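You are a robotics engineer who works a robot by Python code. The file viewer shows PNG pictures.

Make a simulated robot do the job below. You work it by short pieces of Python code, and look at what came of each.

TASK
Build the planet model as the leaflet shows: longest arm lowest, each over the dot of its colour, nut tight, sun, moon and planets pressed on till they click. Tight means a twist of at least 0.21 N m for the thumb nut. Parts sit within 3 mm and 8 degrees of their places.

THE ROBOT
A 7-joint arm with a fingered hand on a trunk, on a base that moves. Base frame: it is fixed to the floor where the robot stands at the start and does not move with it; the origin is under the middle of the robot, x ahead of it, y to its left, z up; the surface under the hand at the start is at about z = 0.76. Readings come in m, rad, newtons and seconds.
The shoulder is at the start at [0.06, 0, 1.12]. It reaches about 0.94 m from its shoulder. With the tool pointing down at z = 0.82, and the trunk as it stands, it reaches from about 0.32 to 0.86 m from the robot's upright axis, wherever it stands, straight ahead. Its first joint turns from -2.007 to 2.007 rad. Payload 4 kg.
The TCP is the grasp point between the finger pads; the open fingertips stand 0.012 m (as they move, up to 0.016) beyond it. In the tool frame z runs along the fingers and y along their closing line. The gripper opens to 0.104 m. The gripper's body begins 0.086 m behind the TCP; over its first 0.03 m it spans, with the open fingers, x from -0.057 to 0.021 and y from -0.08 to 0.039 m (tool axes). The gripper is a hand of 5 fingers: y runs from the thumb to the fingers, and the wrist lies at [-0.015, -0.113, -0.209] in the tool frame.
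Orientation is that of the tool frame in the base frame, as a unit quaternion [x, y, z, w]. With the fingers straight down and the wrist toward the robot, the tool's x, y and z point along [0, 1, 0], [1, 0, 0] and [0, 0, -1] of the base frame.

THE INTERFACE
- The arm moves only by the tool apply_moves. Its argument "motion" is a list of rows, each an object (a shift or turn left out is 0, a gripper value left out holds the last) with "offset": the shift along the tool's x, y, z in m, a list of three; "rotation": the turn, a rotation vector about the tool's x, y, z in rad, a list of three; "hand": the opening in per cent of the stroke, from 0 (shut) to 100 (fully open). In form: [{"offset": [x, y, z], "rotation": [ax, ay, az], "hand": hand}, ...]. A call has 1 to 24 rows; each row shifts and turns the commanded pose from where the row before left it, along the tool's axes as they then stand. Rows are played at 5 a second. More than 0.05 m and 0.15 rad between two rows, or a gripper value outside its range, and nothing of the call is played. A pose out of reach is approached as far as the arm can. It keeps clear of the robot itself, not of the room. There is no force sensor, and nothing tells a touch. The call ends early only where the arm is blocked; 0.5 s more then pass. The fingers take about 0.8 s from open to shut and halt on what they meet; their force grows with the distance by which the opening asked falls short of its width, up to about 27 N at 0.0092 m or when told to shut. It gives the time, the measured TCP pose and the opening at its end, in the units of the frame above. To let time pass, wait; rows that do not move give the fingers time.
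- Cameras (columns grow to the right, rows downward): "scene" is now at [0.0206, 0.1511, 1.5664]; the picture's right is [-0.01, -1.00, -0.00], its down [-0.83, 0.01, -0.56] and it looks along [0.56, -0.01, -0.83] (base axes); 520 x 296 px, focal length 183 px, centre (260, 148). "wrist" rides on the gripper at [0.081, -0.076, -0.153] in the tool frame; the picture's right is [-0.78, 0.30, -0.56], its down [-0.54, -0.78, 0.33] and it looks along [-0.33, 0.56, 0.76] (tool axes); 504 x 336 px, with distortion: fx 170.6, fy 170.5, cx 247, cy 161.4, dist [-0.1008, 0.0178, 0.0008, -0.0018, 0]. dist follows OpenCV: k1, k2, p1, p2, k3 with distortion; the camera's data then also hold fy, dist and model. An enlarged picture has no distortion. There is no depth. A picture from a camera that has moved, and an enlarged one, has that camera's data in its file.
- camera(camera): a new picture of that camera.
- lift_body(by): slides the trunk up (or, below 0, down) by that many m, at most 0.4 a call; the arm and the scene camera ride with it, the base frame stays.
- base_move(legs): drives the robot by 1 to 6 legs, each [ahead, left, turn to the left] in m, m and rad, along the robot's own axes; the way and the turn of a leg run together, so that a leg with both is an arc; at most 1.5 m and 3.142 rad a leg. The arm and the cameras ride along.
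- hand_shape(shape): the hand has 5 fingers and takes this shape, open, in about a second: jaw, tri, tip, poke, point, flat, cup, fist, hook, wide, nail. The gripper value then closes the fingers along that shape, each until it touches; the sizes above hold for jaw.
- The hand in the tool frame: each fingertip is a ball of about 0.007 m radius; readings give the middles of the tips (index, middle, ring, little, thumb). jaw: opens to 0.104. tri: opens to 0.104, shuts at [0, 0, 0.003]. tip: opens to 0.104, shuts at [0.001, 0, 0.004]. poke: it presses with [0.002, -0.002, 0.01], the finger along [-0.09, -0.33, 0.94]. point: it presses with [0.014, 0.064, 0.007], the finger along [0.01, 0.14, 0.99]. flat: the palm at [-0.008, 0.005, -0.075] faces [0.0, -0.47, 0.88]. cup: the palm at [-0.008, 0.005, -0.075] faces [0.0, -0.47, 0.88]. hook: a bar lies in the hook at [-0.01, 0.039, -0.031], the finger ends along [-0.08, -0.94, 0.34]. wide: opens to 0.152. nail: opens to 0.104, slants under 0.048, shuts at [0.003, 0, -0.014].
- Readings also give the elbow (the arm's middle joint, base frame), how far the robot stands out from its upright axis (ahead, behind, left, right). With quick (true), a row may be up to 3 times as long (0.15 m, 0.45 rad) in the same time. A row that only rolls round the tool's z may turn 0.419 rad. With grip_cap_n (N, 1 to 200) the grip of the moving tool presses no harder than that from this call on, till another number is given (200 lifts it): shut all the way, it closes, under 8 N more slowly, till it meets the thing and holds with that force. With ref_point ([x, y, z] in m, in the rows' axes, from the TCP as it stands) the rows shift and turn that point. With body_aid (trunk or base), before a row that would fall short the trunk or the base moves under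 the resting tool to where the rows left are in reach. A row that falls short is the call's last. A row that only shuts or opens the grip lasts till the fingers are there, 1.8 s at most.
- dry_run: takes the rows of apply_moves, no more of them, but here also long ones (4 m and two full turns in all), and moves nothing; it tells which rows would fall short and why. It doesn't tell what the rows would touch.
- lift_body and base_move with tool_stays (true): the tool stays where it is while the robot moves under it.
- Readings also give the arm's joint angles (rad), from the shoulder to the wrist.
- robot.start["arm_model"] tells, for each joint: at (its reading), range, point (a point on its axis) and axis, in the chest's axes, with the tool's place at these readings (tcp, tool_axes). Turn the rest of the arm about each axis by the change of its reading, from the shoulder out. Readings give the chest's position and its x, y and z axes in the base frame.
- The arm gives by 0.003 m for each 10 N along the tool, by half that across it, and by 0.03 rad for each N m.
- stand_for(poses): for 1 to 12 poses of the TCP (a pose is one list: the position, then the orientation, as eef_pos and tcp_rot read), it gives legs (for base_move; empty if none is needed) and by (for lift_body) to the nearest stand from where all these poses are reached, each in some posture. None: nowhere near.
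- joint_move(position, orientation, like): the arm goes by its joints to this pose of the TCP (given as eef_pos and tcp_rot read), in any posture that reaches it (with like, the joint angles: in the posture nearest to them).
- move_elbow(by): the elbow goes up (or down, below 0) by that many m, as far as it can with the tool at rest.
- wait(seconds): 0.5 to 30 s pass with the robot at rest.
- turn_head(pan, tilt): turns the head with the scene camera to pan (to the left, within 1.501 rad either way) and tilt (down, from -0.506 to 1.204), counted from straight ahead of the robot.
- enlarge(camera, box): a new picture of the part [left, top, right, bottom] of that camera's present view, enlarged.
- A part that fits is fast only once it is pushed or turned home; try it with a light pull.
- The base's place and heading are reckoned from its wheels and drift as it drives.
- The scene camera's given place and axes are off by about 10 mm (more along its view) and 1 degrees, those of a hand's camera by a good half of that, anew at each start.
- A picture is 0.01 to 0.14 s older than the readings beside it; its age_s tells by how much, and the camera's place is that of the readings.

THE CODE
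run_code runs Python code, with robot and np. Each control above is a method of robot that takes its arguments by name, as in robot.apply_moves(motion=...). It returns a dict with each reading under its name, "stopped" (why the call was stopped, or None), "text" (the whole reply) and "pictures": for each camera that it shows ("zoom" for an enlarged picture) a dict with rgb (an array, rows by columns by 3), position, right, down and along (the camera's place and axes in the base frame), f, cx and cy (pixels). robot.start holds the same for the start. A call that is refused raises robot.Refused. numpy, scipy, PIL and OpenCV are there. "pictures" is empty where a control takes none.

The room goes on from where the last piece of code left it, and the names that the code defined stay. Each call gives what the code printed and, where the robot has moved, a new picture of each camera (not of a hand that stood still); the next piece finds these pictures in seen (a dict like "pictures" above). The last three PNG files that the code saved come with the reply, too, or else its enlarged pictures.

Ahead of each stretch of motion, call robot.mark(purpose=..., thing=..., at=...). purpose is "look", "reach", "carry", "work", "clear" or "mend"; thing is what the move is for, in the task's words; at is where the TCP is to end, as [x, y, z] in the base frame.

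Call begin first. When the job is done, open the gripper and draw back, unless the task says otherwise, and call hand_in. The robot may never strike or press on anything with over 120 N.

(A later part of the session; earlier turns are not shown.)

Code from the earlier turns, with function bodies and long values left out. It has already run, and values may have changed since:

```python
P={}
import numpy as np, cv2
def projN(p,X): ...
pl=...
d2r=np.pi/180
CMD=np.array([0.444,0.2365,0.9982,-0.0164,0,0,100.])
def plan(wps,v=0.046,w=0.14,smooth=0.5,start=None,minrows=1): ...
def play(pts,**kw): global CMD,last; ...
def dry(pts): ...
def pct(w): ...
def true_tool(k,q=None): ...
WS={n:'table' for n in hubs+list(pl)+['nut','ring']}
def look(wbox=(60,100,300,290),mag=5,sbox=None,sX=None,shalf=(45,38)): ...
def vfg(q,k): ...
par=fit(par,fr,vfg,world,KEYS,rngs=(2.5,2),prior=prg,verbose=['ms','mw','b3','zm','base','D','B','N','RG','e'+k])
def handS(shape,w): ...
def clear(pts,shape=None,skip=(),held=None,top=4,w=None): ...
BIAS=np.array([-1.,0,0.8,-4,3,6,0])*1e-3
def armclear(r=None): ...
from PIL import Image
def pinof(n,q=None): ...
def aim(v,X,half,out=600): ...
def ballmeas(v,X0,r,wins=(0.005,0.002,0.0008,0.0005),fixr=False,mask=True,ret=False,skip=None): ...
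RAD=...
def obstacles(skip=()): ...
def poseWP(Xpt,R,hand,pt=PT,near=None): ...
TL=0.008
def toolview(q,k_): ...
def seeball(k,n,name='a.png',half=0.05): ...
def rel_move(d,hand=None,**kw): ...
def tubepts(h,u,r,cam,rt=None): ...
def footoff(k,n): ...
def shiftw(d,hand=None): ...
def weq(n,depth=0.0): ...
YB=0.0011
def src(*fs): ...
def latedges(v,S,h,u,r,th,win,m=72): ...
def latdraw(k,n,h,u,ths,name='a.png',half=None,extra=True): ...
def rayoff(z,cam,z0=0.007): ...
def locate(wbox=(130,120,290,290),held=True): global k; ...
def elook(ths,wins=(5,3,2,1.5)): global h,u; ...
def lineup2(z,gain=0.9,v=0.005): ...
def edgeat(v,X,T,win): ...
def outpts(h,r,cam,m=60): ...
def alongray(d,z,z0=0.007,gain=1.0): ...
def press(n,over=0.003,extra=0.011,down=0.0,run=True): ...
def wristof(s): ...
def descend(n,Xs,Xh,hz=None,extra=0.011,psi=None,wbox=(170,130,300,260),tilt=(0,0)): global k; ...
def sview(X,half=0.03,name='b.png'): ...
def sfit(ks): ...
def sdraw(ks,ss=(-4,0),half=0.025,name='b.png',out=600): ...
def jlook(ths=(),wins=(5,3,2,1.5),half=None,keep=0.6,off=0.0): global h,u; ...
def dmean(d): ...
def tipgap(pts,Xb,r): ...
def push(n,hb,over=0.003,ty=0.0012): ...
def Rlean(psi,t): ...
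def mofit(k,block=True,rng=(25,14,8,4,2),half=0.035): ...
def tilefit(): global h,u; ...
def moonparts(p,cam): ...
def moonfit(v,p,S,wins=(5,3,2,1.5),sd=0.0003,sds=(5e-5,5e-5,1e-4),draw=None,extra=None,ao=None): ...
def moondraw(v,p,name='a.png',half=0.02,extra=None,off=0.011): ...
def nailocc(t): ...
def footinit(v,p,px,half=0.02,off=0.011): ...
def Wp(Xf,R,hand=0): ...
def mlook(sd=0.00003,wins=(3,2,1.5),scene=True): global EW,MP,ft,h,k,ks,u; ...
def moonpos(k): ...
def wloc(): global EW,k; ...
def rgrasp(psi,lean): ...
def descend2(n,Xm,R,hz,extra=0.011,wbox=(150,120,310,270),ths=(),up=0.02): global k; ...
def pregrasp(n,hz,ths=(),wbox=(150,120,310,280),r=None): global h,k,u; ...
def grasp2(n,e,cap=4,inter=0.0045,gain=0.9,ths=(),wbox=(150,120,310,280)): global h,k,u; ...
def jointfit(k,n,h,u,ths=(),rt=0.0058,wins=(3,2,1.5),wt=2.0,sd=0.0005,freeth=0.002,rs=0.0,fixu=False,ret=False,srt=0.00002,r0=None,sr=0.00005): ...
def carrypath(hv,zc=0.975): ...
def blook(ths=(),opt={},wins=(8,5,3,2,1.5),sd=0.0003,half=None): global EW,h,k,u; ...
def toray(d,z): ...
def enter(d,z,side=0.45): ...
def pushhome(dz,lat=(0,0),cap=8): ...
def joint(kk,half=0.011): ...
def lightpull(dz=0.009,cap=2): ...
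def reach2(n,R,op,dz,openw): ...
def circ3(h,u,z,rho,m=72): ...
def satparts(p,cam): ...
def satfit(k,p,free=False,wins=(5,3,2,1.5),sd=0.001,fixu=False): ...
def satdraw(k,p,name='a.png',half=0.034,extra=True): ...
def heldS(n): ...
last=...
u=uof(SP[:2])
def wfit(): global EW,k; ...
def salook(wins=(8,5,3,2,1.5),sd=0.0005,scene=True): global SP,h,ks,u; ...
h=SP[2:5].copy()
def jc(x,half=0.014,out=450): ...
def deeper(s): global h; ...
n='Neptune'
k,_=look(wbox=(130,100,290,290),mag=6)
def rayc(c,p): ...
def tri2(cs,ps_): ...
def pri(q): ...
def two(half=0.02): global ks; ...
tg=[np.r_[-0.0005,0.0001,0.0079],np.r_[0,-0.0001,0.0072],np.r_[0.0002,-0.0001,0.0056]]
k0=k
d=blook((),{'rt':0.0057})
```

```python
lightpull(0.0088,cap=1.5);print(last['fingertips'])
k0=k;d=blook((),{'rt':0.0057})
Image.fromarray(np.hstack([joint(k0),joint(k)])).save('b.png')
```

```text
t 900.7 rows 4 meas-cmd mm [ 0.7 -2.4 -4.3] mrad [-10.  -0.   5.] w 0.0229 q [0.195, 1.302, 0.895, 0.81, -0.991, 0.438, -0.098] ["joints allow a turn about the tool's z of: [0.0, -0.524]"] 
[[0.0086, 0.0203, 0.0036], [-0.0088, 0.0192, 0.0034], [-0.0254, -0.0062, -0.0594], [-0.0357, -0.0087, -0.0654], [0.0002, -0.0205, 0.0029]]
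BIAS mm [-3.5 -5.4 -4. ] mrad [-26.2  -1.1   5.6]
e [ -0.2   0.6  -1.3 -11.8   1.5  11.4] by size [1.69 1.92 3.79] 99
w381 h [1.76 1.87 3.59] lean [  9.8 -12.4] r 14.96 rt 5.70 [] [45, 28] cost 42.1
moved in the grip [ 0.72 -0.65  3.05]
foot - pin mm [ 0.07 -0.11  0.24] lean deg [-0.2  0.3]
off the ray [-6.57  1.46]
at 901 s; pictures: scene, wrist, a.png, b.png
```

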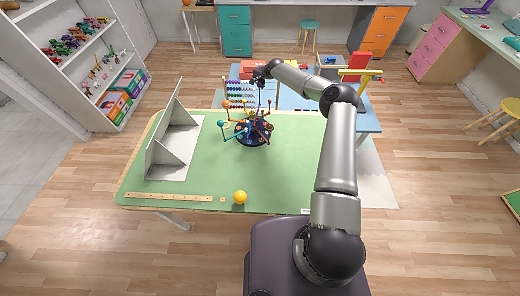

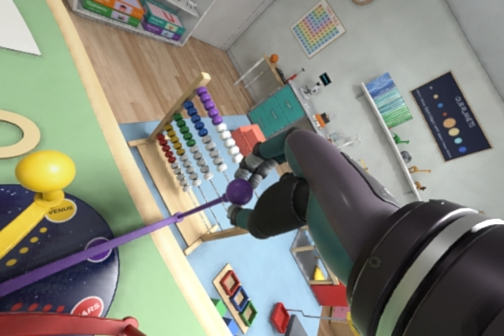

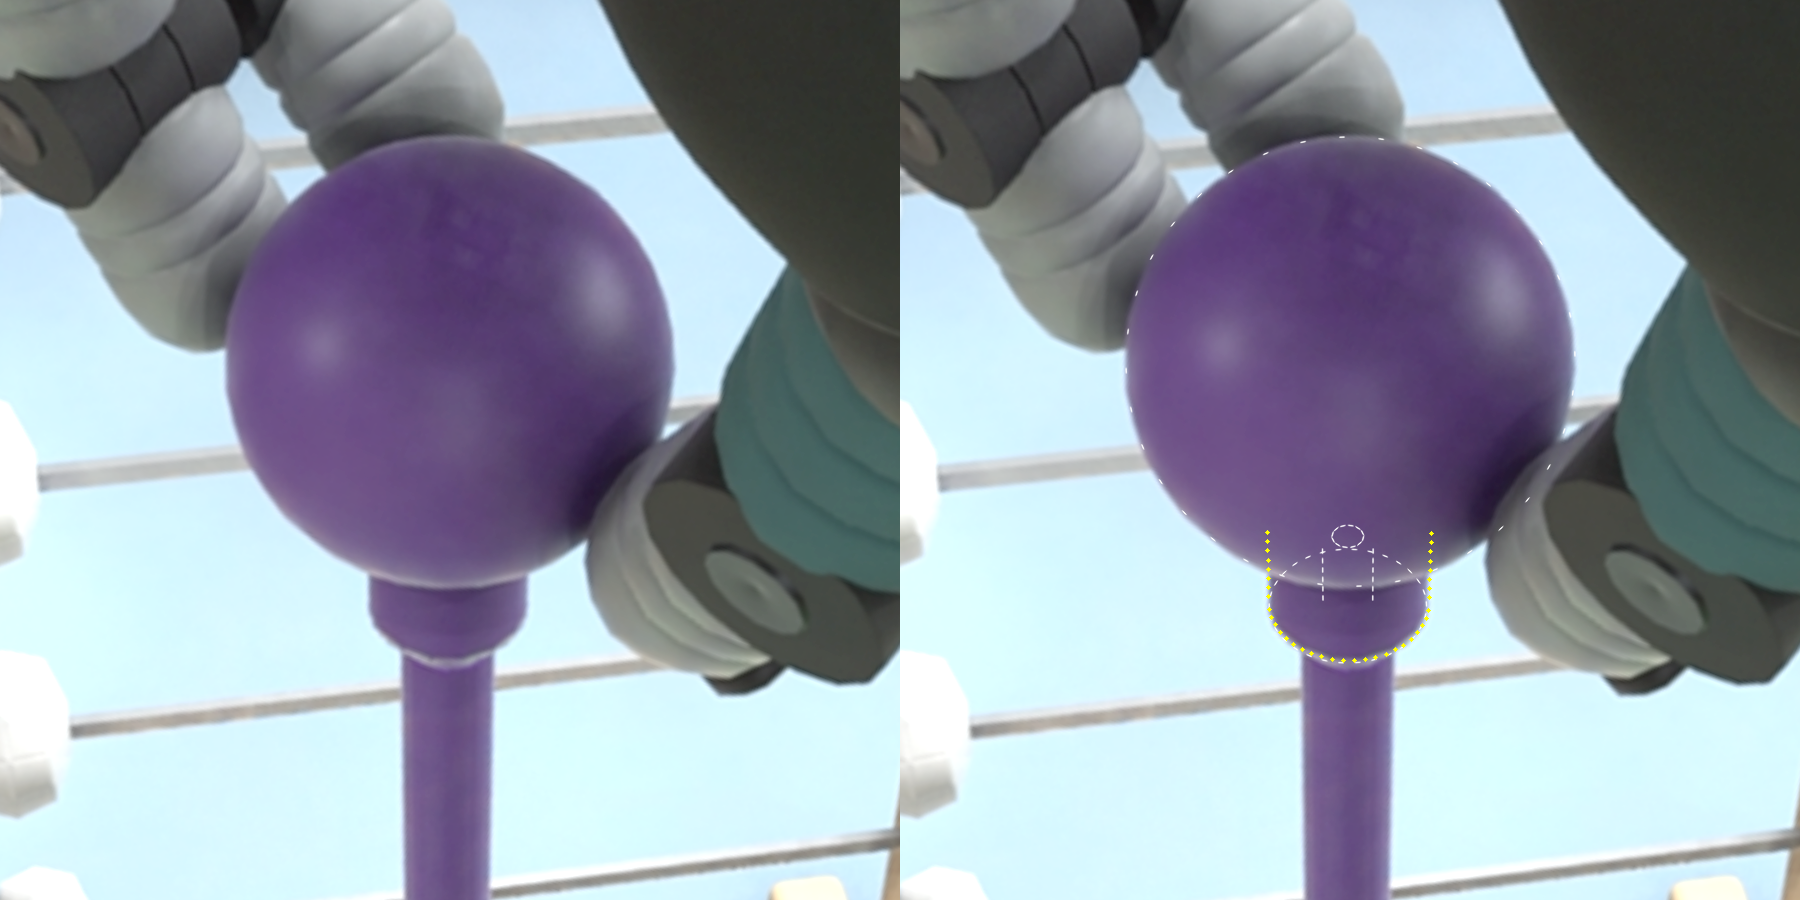

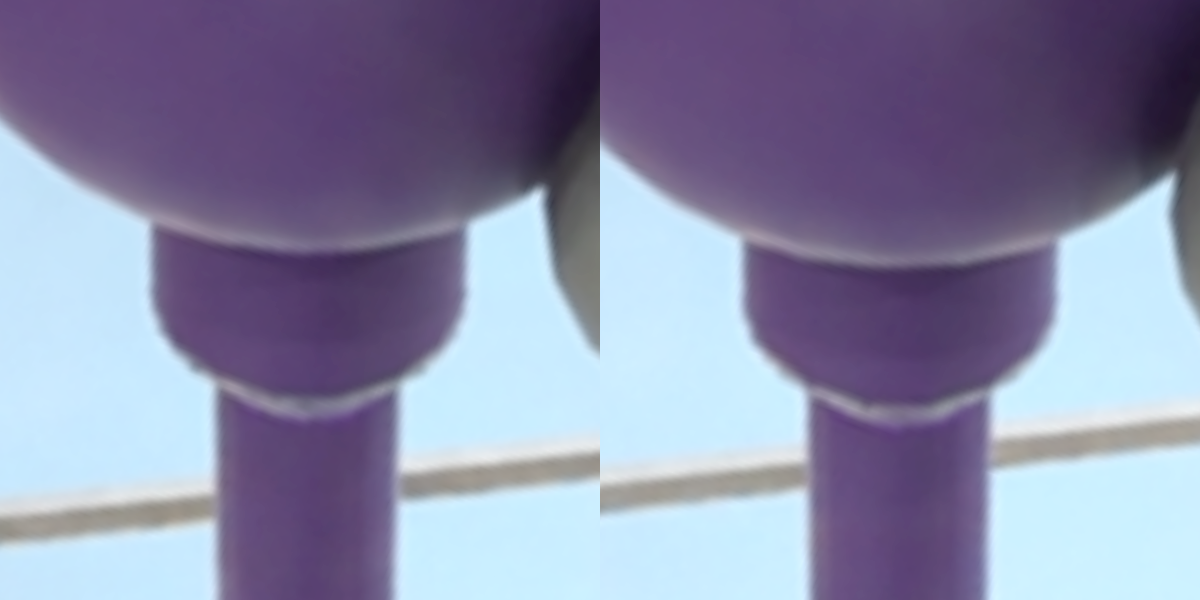

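```python
WS[n]='on';par[n]=np.r_[pinof(n)+[0,0,RAD[n]+TL],RAD[n]]
def vis(kk,X,m=30):
    try:
        v=vfg(par,kk);d_=X-v['position']
        if d_@v['along']<0.03: return False
        p=projN(v,X[None])[0];H,Wd=v['rgb'].shape[:2];return m<p[0]<Wd-m and m<p[1]<H-m and v['rgb'][int(p[1]),int(p[0])].sum()>0
    except Exception as ex: return False
Xs_=par['sun'][:3]-[0,0,0.03];Xp=pinof('sun')+[0,0,0.01]
L=[]
for kk in P:
    if kk[0]=='w' and 'e'+kk in par and kk[1:].isdigit() and int(kk[1:])>150:
        for nm,X in (('sun',Xs_),('post',Xp)):
            if vis(kk,X):
                d_=X-vfg(par,kk)['position'];L.append((nm,kk,round(float(np.linalg.norm(d_)),2),round(float(np.degrees(np.arcsin(-d_[2]/np.linalg.norm(d_)))))))
print([l[1:] for l in L if l[0]=='sun']);print(sorted([l[1:] for l in L if l[0]=='post'],key=lambda l:l[2])[:30])
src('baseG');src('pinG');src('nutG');print(par['B'],par['N'])
```

```text
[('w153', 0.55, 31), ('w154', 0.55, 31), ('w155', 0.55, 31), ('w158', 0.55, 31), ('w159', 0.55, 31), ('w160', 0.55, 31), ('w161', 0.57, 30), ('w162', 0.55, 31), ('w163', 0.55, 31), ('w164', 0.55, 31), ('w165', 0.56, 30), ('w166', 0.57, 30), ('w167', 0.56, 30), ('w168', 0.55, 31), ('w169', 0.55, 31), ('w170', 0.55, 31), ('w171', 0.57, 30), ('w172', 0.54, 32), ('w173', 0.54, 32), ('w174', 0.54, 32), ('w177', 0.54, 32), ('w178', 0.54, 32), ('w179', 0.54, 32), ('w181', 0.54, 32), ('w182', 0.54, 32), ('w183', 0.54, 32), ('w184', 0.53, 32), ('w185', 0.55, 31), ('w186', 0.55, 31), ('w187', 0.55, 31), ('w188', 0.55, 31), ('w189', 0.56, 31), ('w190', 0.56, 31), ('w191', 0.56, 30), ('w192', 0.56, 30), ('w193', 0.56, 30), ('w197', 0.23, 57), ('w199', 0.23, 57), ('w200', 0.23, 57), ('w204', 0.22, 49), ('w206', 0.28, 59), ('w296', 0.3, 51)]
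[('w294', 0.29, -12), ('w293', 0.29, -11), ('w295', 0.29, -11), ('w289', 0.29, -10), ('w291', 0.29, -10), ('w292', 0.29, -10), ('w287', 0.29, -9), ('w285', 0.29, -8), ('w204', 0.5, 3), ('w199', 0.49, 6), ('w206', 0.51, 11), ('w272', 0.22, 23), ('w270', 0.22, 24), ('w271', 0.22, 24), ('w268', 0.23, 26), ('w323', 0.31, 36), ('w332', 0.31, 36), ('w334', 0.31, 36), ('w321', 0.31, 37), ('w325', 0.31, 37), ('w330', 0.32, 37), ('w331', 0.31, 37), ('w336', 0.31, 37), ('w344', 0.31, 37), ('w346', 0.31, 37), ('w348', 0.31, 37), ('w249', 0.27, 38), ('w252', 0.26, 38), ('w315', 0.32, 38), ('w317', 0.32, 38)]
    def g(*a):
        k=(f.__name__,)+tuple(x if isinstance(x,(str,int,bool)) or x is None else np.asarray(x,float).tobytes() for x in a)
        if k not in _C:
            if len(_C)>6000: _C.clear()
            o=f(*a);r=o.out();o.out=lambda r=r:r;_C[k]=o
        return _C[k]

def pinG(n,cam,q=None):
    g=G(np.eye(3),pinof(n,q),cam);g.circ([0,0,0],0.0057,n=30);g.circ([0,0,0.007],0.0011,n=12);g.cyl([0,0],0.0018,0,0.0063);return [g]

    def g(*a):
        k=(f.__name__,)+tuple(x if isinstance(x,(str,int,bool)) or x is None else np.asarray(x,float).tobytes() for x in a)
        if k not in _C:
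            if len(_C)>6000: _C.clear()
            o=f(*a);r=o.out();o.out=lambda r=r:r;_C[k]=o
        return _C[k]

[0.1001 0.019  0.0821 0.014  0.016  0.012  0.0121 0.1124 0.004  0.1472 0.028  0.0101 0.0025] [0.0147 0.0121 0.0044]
at 901 s; pictures: none, as the robot has not moved
```

```python
def crop(kk,X,half,out=600):
    c=aim(vfg(par,kk),X,half,out);I=np.clip((c['rgb']/255)**0.8*255*1.1,0,255).astype(np.uint8).copy();cv2.putText(I,kk,(5,25),0,0.8,(255,0,0),2);return I
A=[crop(kk,Xp,0.025) for kk in ('w294','w272','w268')];B=[crop(kk,Xs_+[0,0,0.01],0.04) for kk in ('w172','w204','w296')]
Image.fromarray(np.vstack([np.hstack(A),np.hstack(B)])).save('a.png')
print([x for x in P if not (x[0] in 'ws' and x[1:].isdigit())][:60])
```

```text
['s1b', 'f1']
at 901 s; pictures: a.png
```

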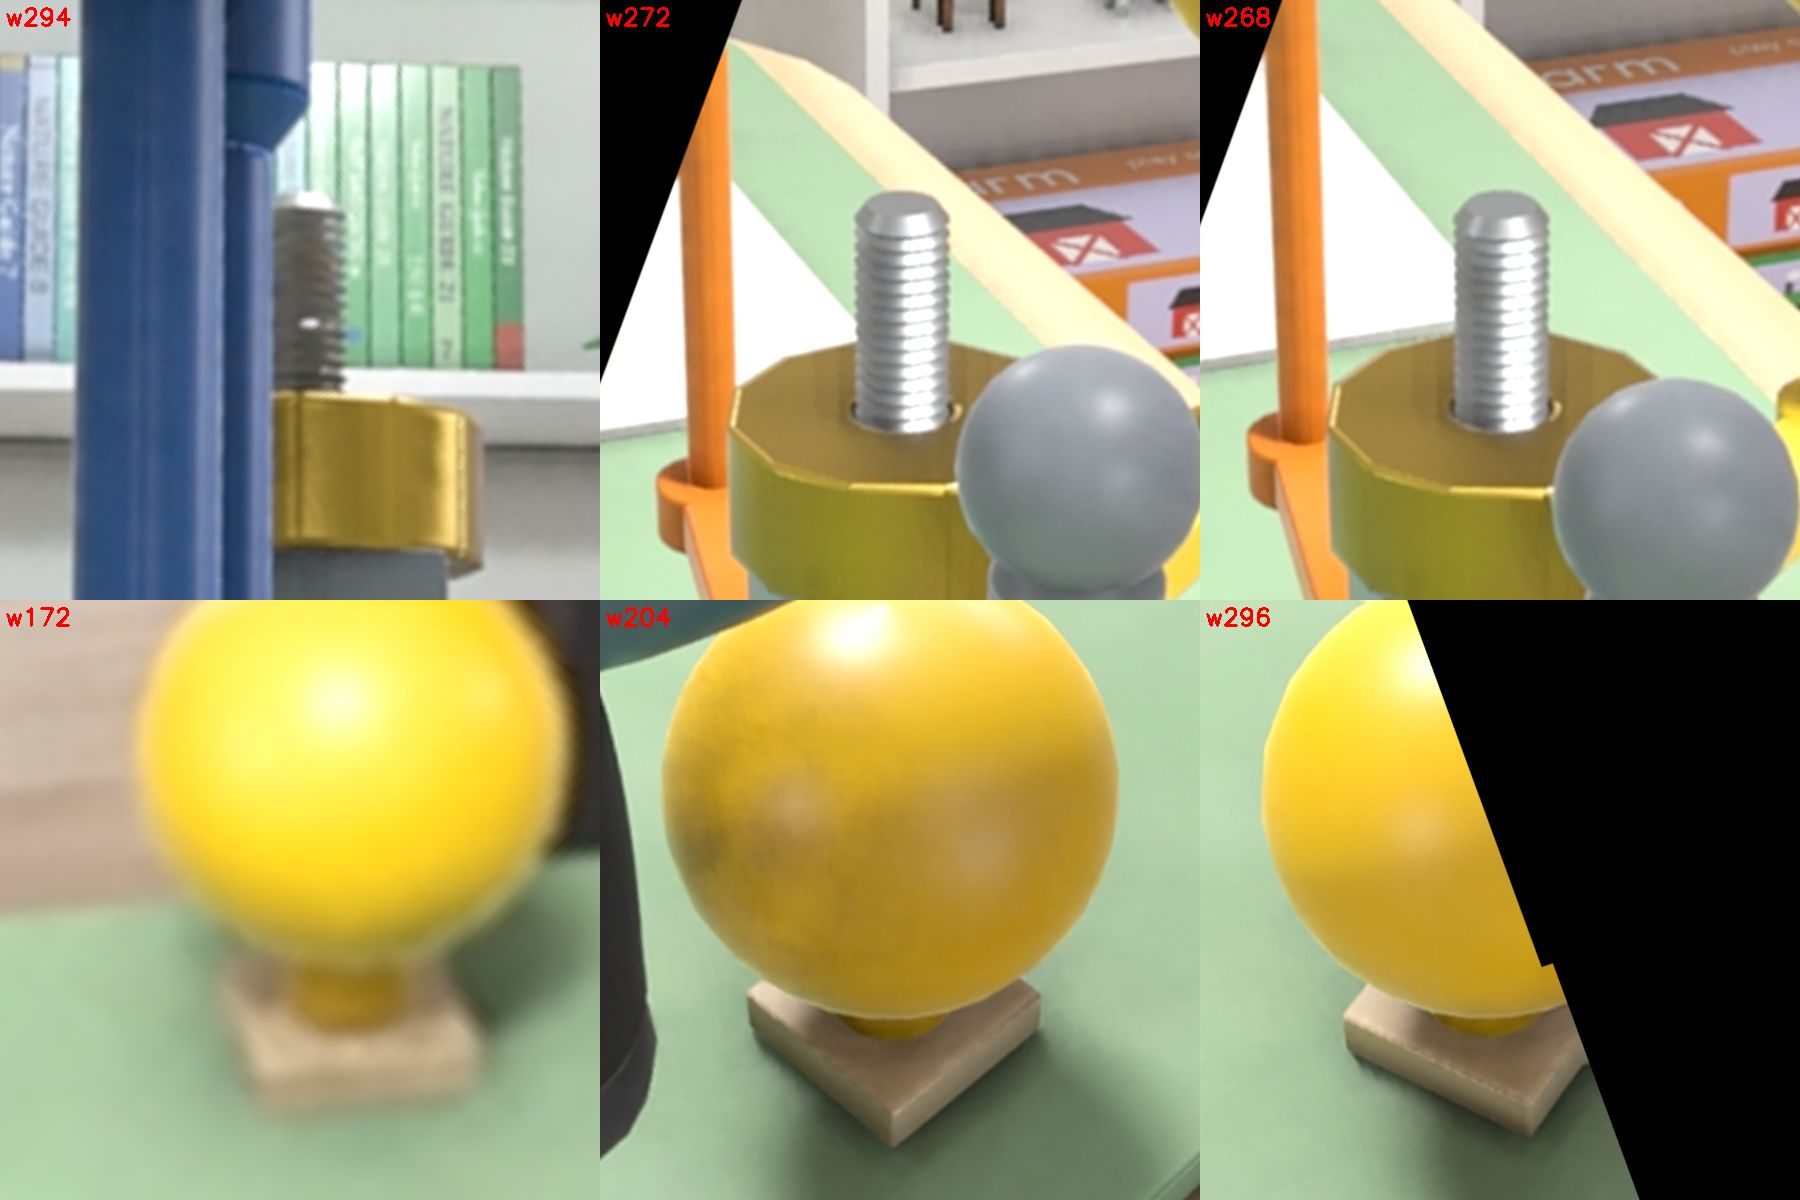

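```python
Bsave=BIAS.copy();TL=0.010;RT=0.008;n='sun';w,yb=weq(n);print(w,yb,YB)
O=obstacles(skip=('sun','post','nut'));O.pop('nut',None)
for lean in (10,16):
  out=[]
  for p_ in range(-75,106,15):
    R=rgrasp(p_*d2r,lean*d2r);X=pinof(n)+[0,0,RAD[n]+TL]-R@[0,yb,0.001];best=(1,'')
    for hk,H in handS('tri',w+0.012).items():
        Xw=H[:,:3]@R.T+X
        for ok,Ob in O.items():
            dd=(np.linalg.norm(Xw[:,None]-Ob[None,:,:3],axis=2)-H[:,3:]-Ob[None,:,3]).min()
            if dd<best[0]: best=(dd,hk+'-'+ok)
    out.append((p_,int(best[0]*1e3),best[1]))
  print(lean,out)
for m in pl: print(m,np.round((par[m][:3]-pinof('sun'))*1e3),end='; ')
```

```text
0.055435551760357235 0.00036217251239109105 0.0011
10 [(-75, 11, 'index-Mercury'), (-60, 18, 'index-Mercury'), (-45, 27, 'index-Mercury'), (-30, 26, 'thumb-Earth'), (-15, 21, 'thumb-Earth'), (0, 17, 'index-Venus'), (15, 13, 'index-Venus'), (30, 14, 'index-Venus'), (45, 13, 'thumb-Mercury'), (60, 4, 'thumb-Mercury'), (75, 0, 'thumb-Mercury'), (90, 4, 'thumb-Mercury'), (105, 12, 'thumb-Mercury')]
16 [(-75, 14, 'index-Mercury'), (-60, 21, 'index-Mercury'), (-45, 29, 'index-Mercury'), (-30, 24, 'thumb-Earth'), (-15, 19, 'thumb-Earth'), (0, 18, 'index-Venus'), (15, 14, 'index-Venus'), (30, 15, 'index-Venus'), (45, 11, 'thumb-Mercury'), (60, 3, 'thumb-Mercury'), (75, -1, 'thumb-Mercury'), (90, 3, 'thumb-Mercury'), (105, 12, 'thumb-Mercury')]
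Uranus [-88. 141.  28.]; Mars [ 56. -90.  22.]; Venus [59. 36. 24.]; Saturn [-124.  -76.   30.]; Mercury [-12. -51.  20.]; Neptune [181. -43.  27.]; Earth [-85.  20.  24.]; Jupiter [ 28. 123.  34.]; moon [-119.   27.   19.]; sun [-384.   47. -100.];
at 901 s; pictures: none, as the robot has not moved
```

```python
ps=-30*d2r;R=rgrasp(ps,15*d2r);BIAS[:]=[0.001,0.001,0,-0.005,0,0,0]
o=CMD.copy();o[6]=pct(weq('Neptune')[0]+0.014);a0=rel_move([0,0,-0.032],o[6])
hv=poseWP(par[n][:3]+[0,0,0.055],R,pct(0.085),pt=np.array([0.0003,0.0015,0.003]))
a=a0.copy();a[:3]=[0.81,0.0,1.01]
b=CMD+0.6*(hv-CMD);b[:3]=[0.52,0.05,1.01];c_=hv.copy();c_[:3]+=[0.015,0.005,0.05]
p=plan([a0,a,b,c_,hv],start=o,smooth=0.55);pts=np.vstack([CMD,p[:-1],0.3*p[-2]+0.7*p[-1],p[-1]])
print(np.round(pts[:,:4],3).tolist(),np.round(pts[:,6]))
clear(pts[2:],top=6);dry(pts)
```

```text
[[0.861, -0.001, 0.947, 0.542], [0.861, -0.001, 0.947, 0.542], [0.852, -0.0, 0.968, 0.542], [0.825, 0.001, 0.995, 0.535], [0.786, 0.005, 1.009, 0.484], [0.742, 0.012, 1.01, 0.392], [0.698, 0.019, 1.01, 0.296], [0.654, 0.027, 1.01, 0.199], [0.609, 0.035, 1.01, 0.101], [0.565, 0.042, 1.01, 0.004], [0.522, 0.05, 1.006, -0.088], [0.48, 0.058, 0.993, -0.173], [0.439, 0.066, 0.976, -0.255], [0.399, 0.074, 0.959, -0.335], [0.359, 0.082, 0.942, -0.416], [0.321, 0.088, 0.922, -0.488], [0.3, 0.089, 0.892, -0.516], [0.294, 0.088, 0.877, -0.518], [0.292, 0.087, 0.87, -0.519]] [21. 41. 41. 42. 43. 45. 48. 50. 53. 55. 58. 62. 67. 71. 76. 80. 82. 82. 82.]
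clear (16 rows): thumb-Neptune 13mm@0.0; index-Neptune 18mm@0.0; thumb-sun 32mm@16.0; thumb-purple 37mm@0.0; index-sun 42mm@16.0; index-purple 44mm@0.0
dry: every row is in reach
fingertips at the last pose, as now bent (base frame): [[0.315, 0.086, 0.868], [0.305, 0.072, 0.872], [0.272, 0.086, 0.931], [0.264, 0.078, 0.939], [0.276, 0.098, 0.864]]
at 901 s; pictures: scene, wrist
```

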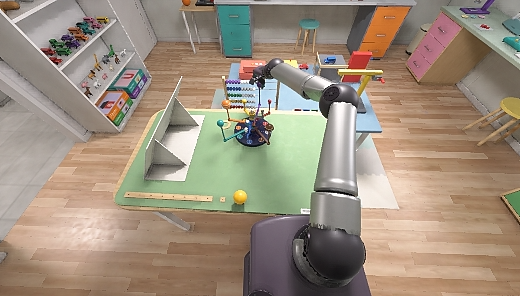

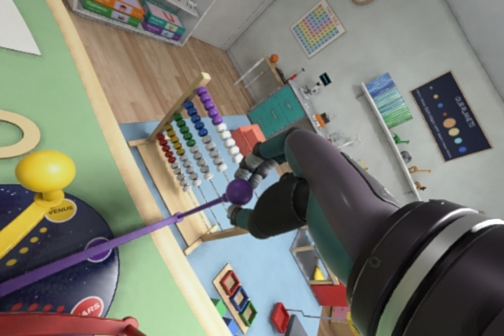

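```python
g=poseWP(par[n][:3],R,pct(0.067),pt=np.array([0.0003,0.0015,0.003]))
r=dry(np.vstack([pts,(pts[-1]+g)/2,g]))
assert r['text'].startswith('every row')
robot.mark(purpose='clear',thing='Neptune',at=[float(x) for x in pts[2,:3]])
play(pts[:2],grip_cap_n=1.5)
robot.mark(purpose='reach',thing='sun',at=[float(x) for x in par[n][:3]])
play(pts[1:],grip_cap_n=8)
k,_=look(wbox=(130,100,290,290),mag=6);Xs,Xh=seeball(k,n,half=0.06);armclear()
```

```text
dry: every row is in reach
fingertips at the last pose, as now bent (base frame): [[0.315, 0.086, 0.813], [0.305, 0.072, 0.817], [0.272, 0.086, 0.876], [0.264, 0.078, 0.884], [0.276, 0.098, 0.809]]
t 902.2 rows 1 meas-cmd mm [-0.3 -3.2 -2. ] mrad [-10.  -1.   3.] w 0.0436 q [0.195, 1.302, 0.897, 0.81, -0.99, 0.438, -0.099] ["joints allow a turn about the tool's z of: [0.0, -0.524]"] 
t 906.7 rows 17 meas-cmd mm [-1.2  3.3  0.1] mrad [-7.  1.  8.] w 0.0851 q [-1.005, 0.723, 0.307, 2.121, -1.087, 1.154, 2.637] ["joints allow a turn about the tool's z of: [2.618, -5.236]"] 
sun 100 by size [0.2962 0.0878 0.8136] by height [0.2964 0.087  0.8126] in tool [14.4 -4.5 57.2] [14.  -4.1 58.4]
arm clear sun 216 mm swivel right 12 deg
at 907 s; pictures: scene, wrist, a.png
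```

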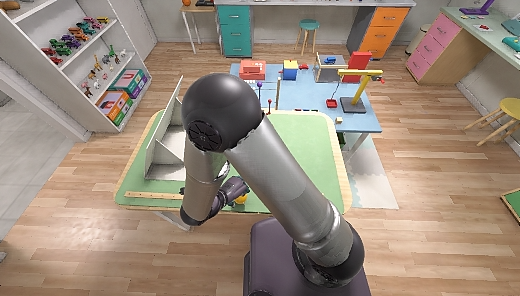

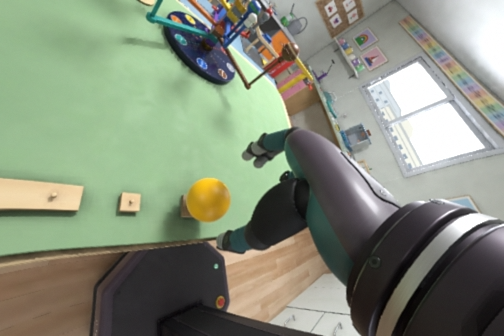

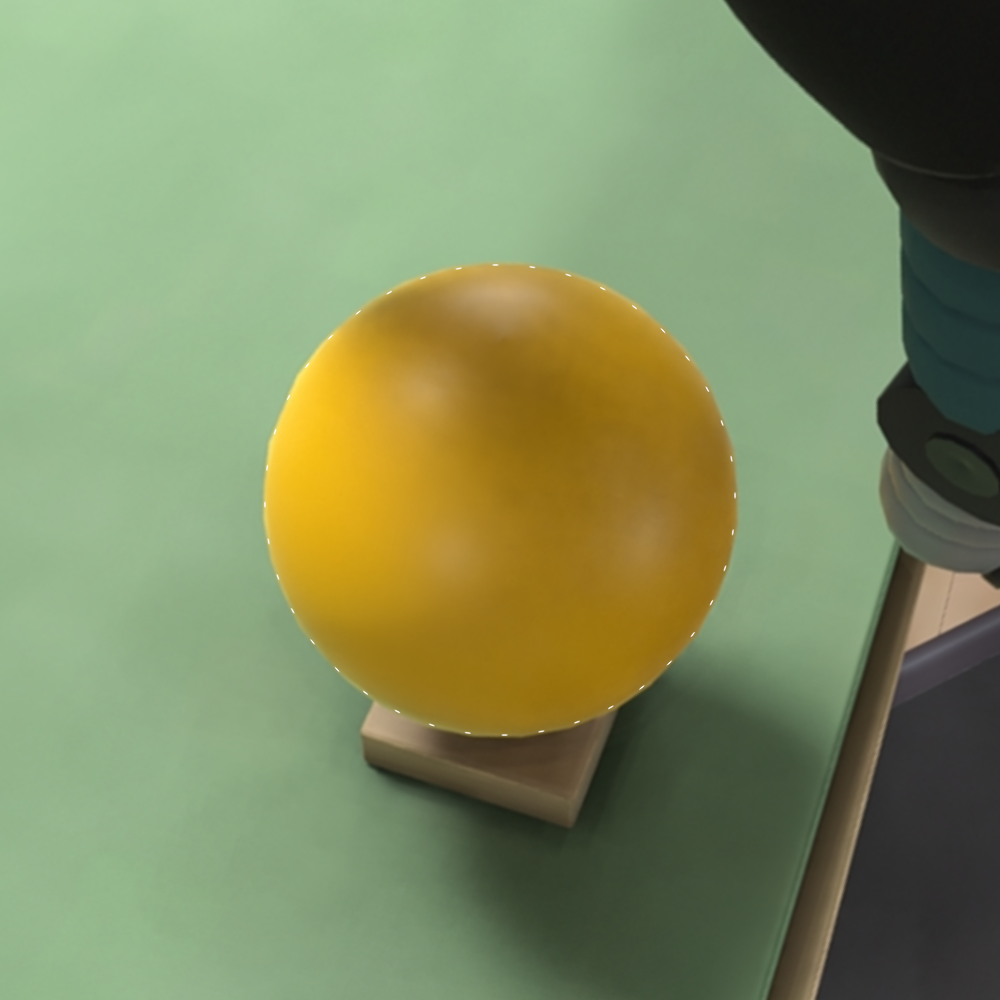

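```python
ps=-35*d2r
pts=descend2(n,(Xs+Xh)/2,rgrasp(ps,20*d2r),0.004,extra=0.013,up=0.028)
print(np.round(pts[:,6]));r=dry(pts);assert r['text'].startswith('every row')
```

```text
BIAS mm [-2.5  1.   2.1] mrad [-4.2 -0.6  3.6]
clear (5 rows): cam-leaflet 162mm@2.0; index-moon 199mm@0.0; index-blue 200mm@0.0; index-Saturn 209mm@0.0
gap to the planet [33, 28, 21, 13, 7, 5]
[82. 79. 75. 71. 68. 66.]
dry: every row is in reach
fingertips at the last pose, as now bent (base frame): [[0.341, 0.069, 0.822], [0.331, 0.055, 0.826], [0.273, 0.094, 0.873], [0.265, 0.089, 0.882], [0.255, 0.117, 0.802]]
at 907 s; pictures: scene, wrist
```

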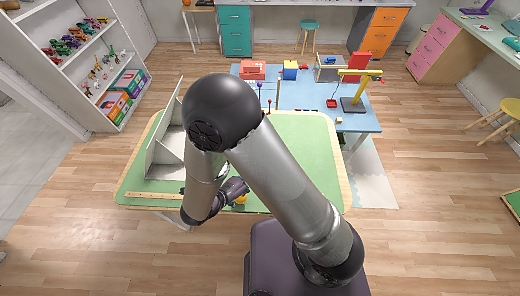

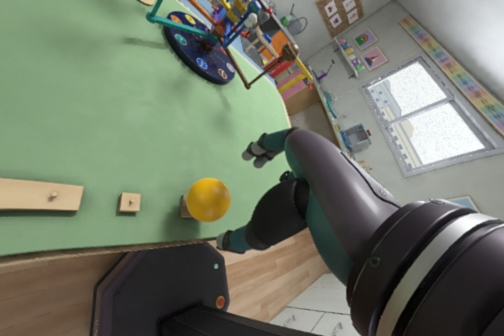

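```python
play(pts)
def pregrasp(n,hz,ths=(),wbox=(150,120,310,280),r=None):
    global k,h,u
    w,yb=weq(n);yb+=YB;k,_=look(wbox=wbox,mag=6);Xs,Xh=seeball(k,n,half=RAD[n]+0.025);X,R=true_tool(k);h=R.T@(0.5*Xs+0.5*Xh-X);u0=R.T@[0,0,-1.]
    h,u=jointfit(k,n,h,u0,ths,rt=RT,srt=0.0003,freeth=0.05);print('upright would be',np.round(np.degrees(np.arcsin(u0[:2])),1));latdraw(k,n,h,u,ths,extra=False,name='b.png',half=RAD[n]+0.015)
    e=h-[0.0003,yb,hz];print('off by',np.round(e*1e3,1),np.array(last['fingertips'])[[0,1,4]].tolist());return e
e=pregrasp(n,0.004,())
```

```text
t 908.2 rows 5 meas-cmd mm [0.5 3.5 0.6] mrad [-9. -2.  6.] w 0.0706 q [-1.035, 0.949, 0.271, 1.969, -1.065, 1.216, 2.693] ["joints allow a turn about the tool's z of: [2.269, -5.411]"] 
sun 65 by size [0.2967 0.0879 0.813 ] by height [0.2968 0.0873 0.8126] in tool [1.  2.7 4.6] [0.7 2.9 5.2]
w383 h [0.92 2.76 4.66] lean [ 15.8 -13.5] r 28.02 rt 7.70 [] [37, 14] cost 35.6
upright would be [ 14.7 -13.4]
off by [0.6 1.3 0.7] [[0.0076, 0.0403, 0.0053], [-0.0096, 0.0413, 0.0038], [-0.0003, -0.0421, 0.0026]]
at 908 s; pictures: scene, wrist, a.png, b.png
```

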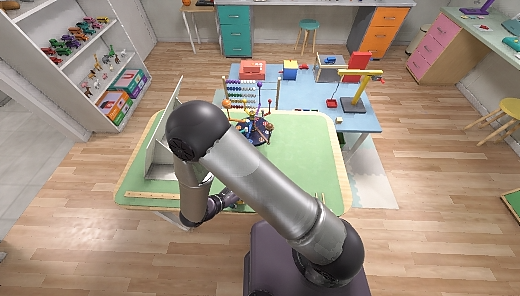

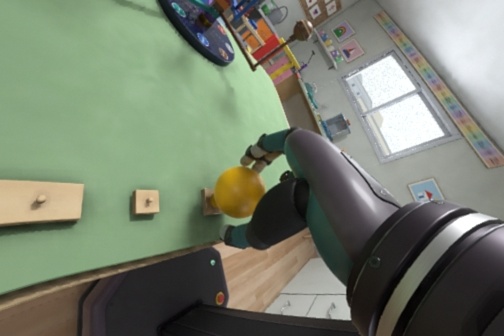

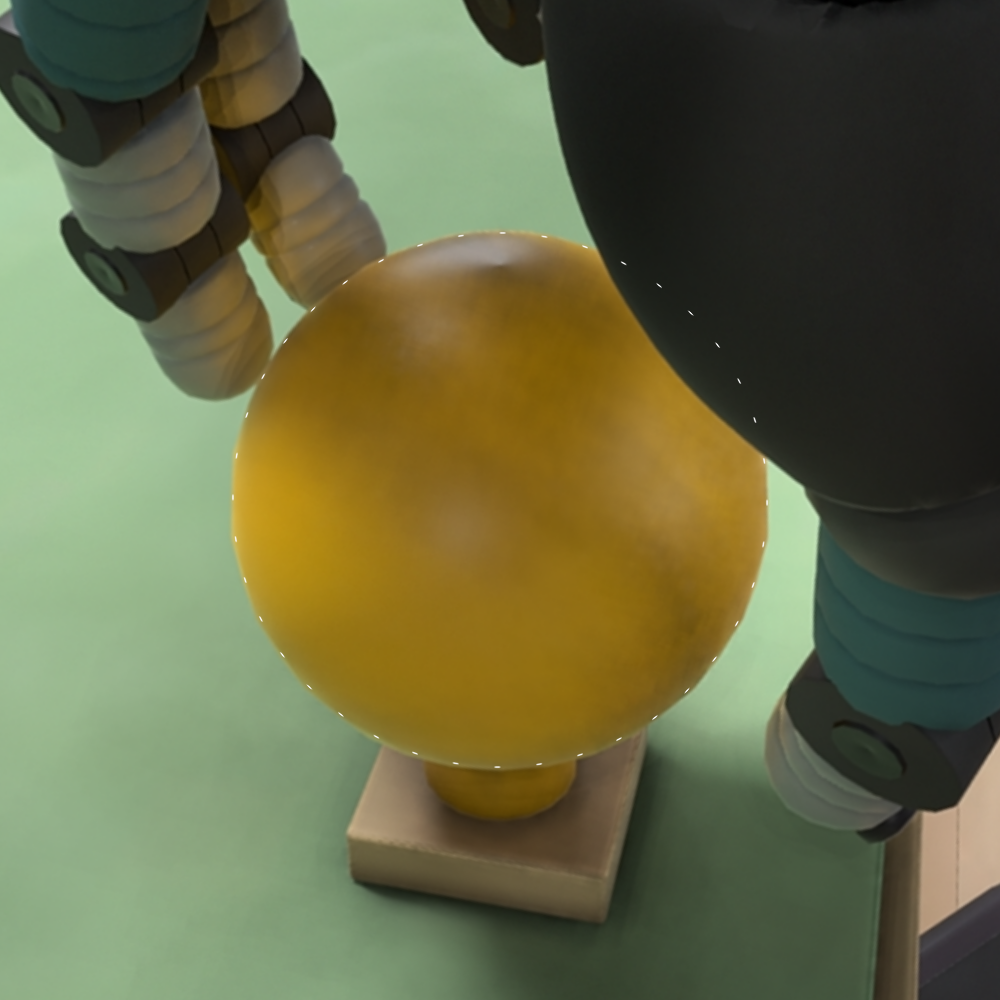

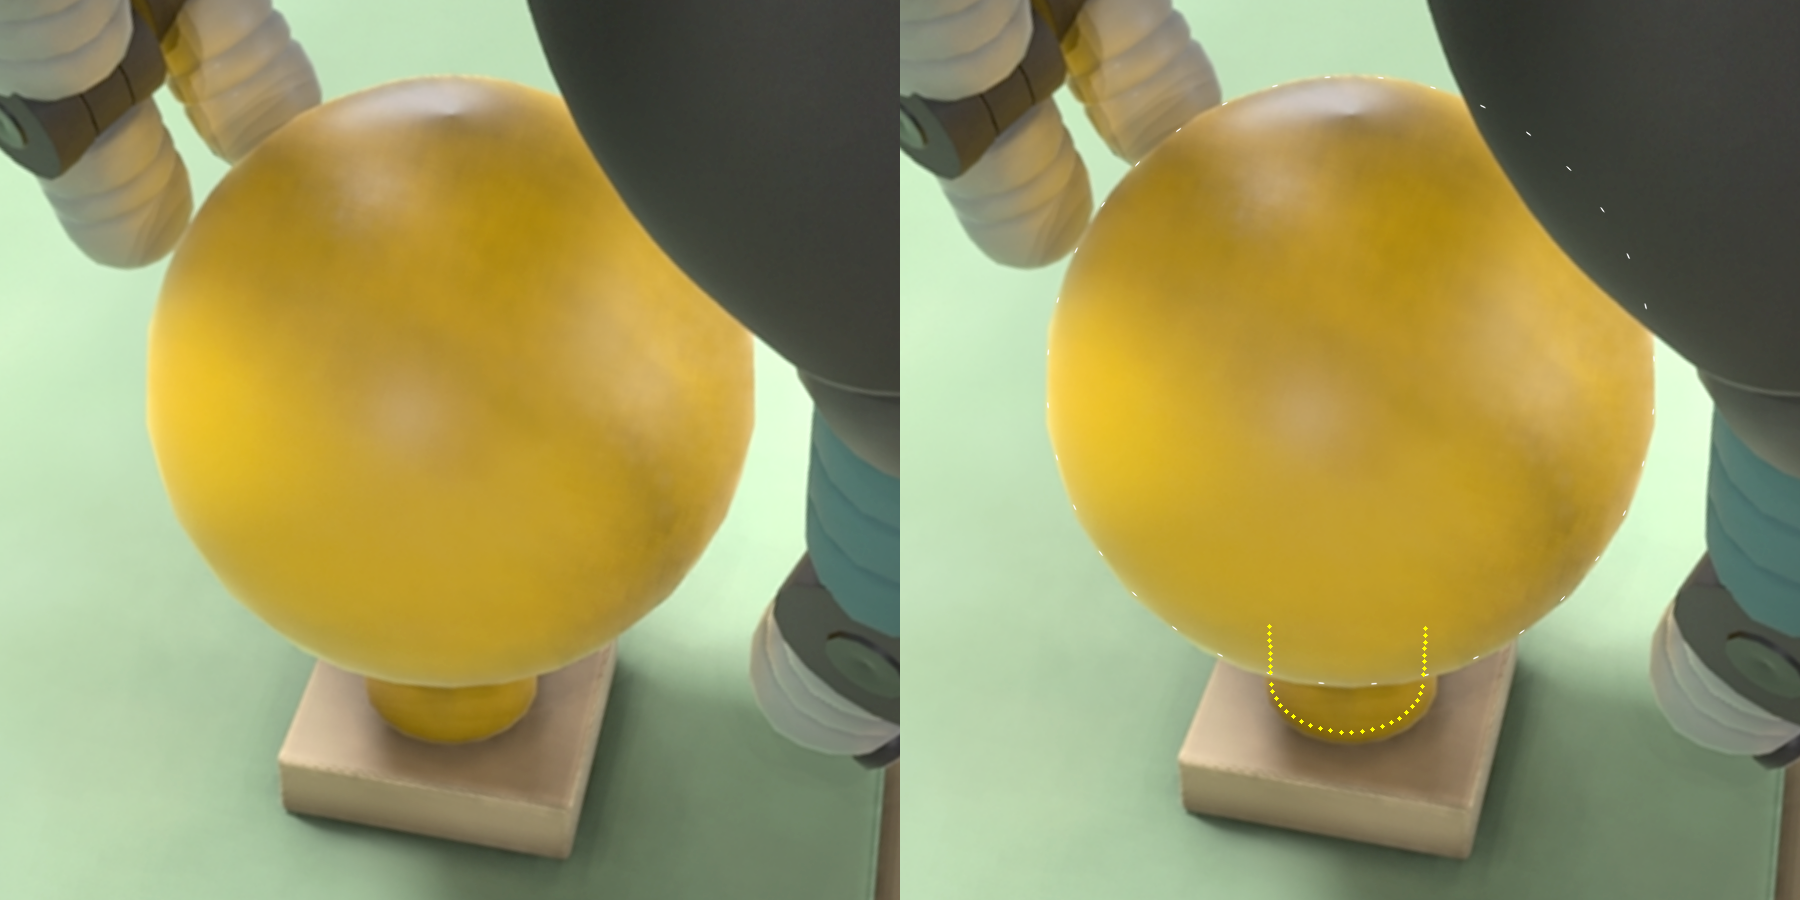

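```python
X,R=true_tool(k);u0=R.T@[0,0,-1.]
for TL in (0.0102,0.0106,0.011,0.0114,0.0118,0.0122):
    print(TL,end=' ');p=jointfit(k,n,h,u0,(),rt=0.0084,srt=0.0003,fixu=True,ret=True,wins=(6,4,3,2,1.5))
TL=0.011;RT=0.0084;latdraw(k,n,p[2:5],u0,(),extra=False,half=0.022+0.02)
c=aim(vfg(par,k),X+R@(h+u0*0.036),0.022,900);I=c['rgb'].copy()
for q_ in projN(c,tubepts(X+R@p[2:5],R@u0,RAD[n],c['position'])[0]): cv2.circle(I,(int(q_[0]),int(q_[1])),2,(0,0,255),-1)
Image.fromarray(np.hstack([c['rgb'],I])).save('a.png')
```

```text
0.0102 w383 h [1.16 2.47 4.21] lean [ 14.7 -13.4] r 27.96 rt 9.11 [] [39, 19] cost 60.0
0.0106 w383 h [0.92 2.72 4.6 ] lean [ 14.7 -13.4] r 28.01 rt 8.97 [] [38, 21] cost 58.3
0.011 w383 h [0.72 2.89 4.88] lean [ 14.7 -13.4] r 28.06 rt 8.99 [] [40, 22] cost 72.6
0.0114 w383 h [0.76 2.87 4.85] lean [ 14.7 -13.4] r 28.05 rt 8.43 [] [39, 17] cost 46.4
0.0118 w383 h [0.94 2.72 4.57] lean [ 14.7 -13.4] r 28.01 rt 8.51 [] [38, 7] cost 29.2
0.0122 w383 h [0.91 2.75 4.65] lean [ 14.7 -13.4] r 28.02 rt 8.27 [] [37, 8] cost 33.2
at 908 s; pictures: a.png
```

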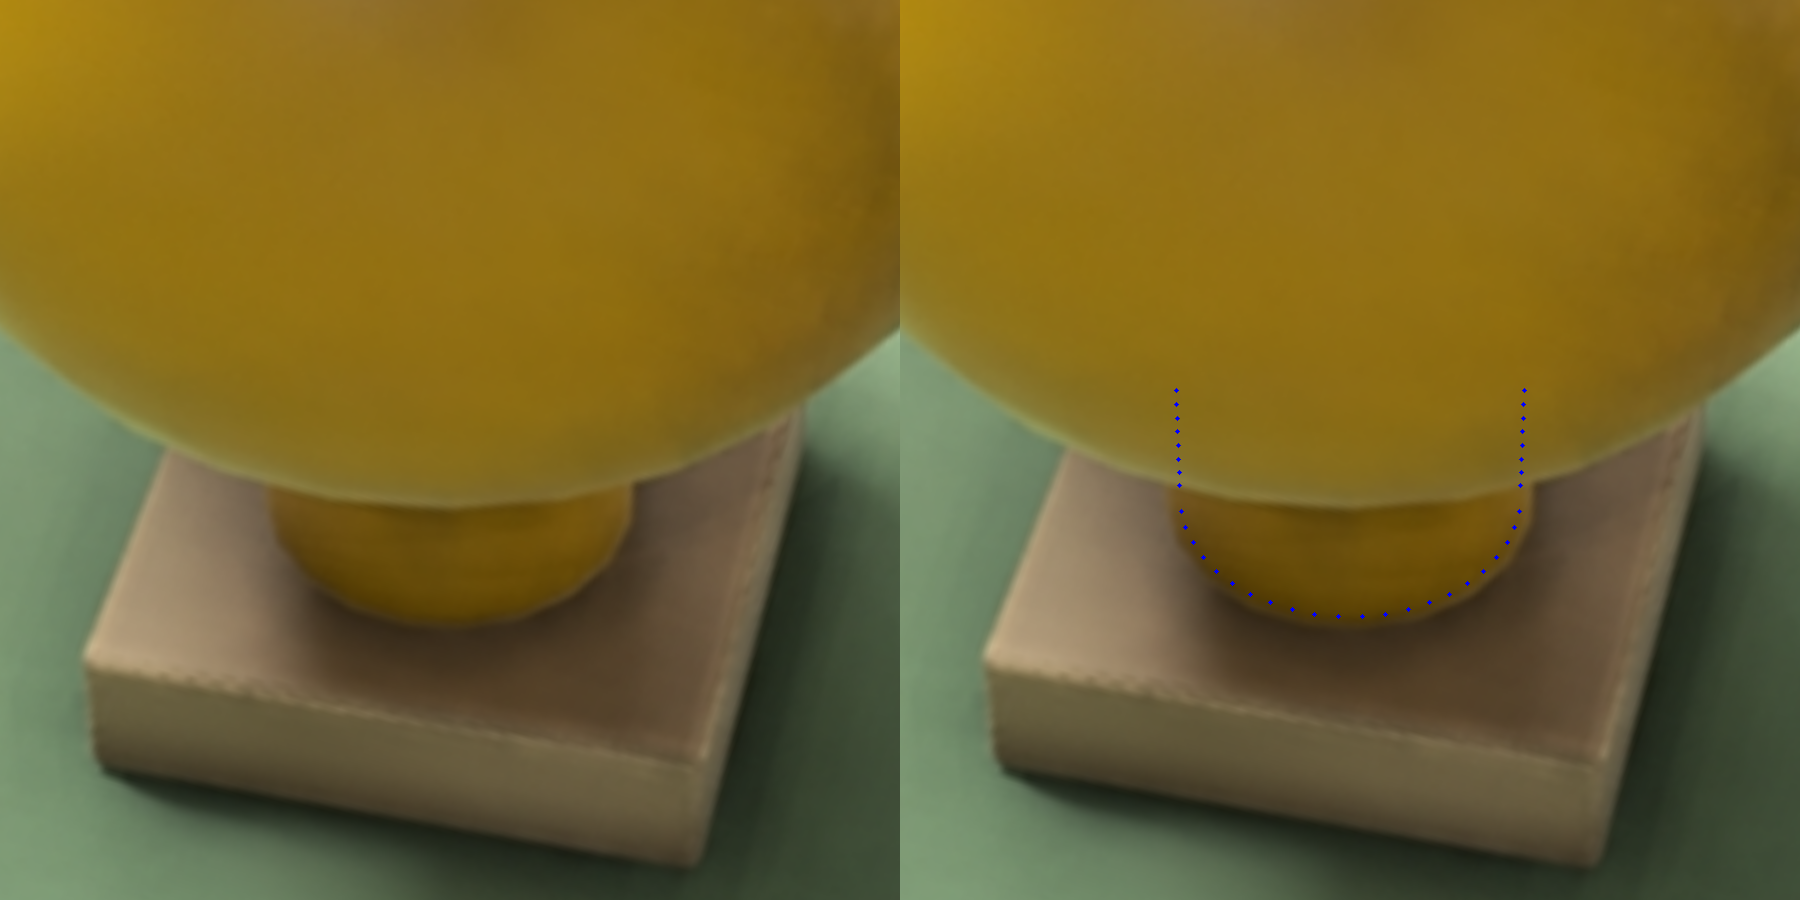

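```python
TL=0.011;RT=0.009;par['sun'][2]=0.8131
def grasp2(n,e,cap=4,inter=0.0045,gain=0.9,ths=(),wbox=(150,120,310,280)):
    global k,h,u
    w,yb=weq(n);s1=rel_move(gain*np.array(e),pct(w+0.005));s2=s1.copy();s2[6]=pct(w-inter)
    play(np.vstack([CMD,s1,s1,s2,s2]),grip_cap_n=cap);print(np.array(last['fingertips'])[[0,1,4]].tolist())
    k,_=look(wbox=wbox,mag=6);h=h-gain*np.array(e);vt=toolview(par,k);a,d,ni=ballmeas(vt,h,RAD[n],wins=(0.004,0.0012,0.0006,0.0005),mask=False);print('by size',np.round((vt['position']+a*d)*1e3,2),ni)
    h=vt['position']+a*((h-vt['position'])@a);t=np.array(P[k]['tips'])[[0,1,4]];print('tip gaps',np.round((np.linalg.norm(t-h,axis=1)-RAD[n]-0.007)*1e3,1))
    h,u=jointfit(k,n,h,u,ths,rt=RT,wins=(8,5,3,2,1.5));latdraw(k,n,h,u,ths,extra=False,half=RAD[n]+0.018)
h,u=jointfit(k,n,h,u0,(),rt=RT,wins=(4,3,2,1.5))
e=np.array([0.0006,0.0009,0.0006]);grasp2(n,e,inter=0.0075)
```

```text
w383 h [0.96 2.72 4.58] lean [ 14.2 -12.9] r 28.00 rt 9.01 [] [38, 20] cost 49.6
t 910.0 rows 4 meas-cmd mm [0.6 3.1 0. ] mrad [-11.  -2.   6.] w 0.0509 q [-1.035, 0.951, 0.269, 1.969, -1.066, 1.213, 2.695] ["joints allow a turn about the tool's z of: [2.269, -5.411]"] 
[[0.009, 0.0331, 0.0034], [-0.0091, 0.032, 0.0041], [0.0001, -0.0332, 0.0034]]
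by size [0.95 1.89 2.82] 64
tip gaps [-3.1 -3.9  0.6]
w384 h [0.79 2.08 3.17] lean [ 14.2 -13. ] r 28.04 rt 9.01 [] [32, 20] cost 52.8
at 913 s; pictures: scene, wrist, a.png
```

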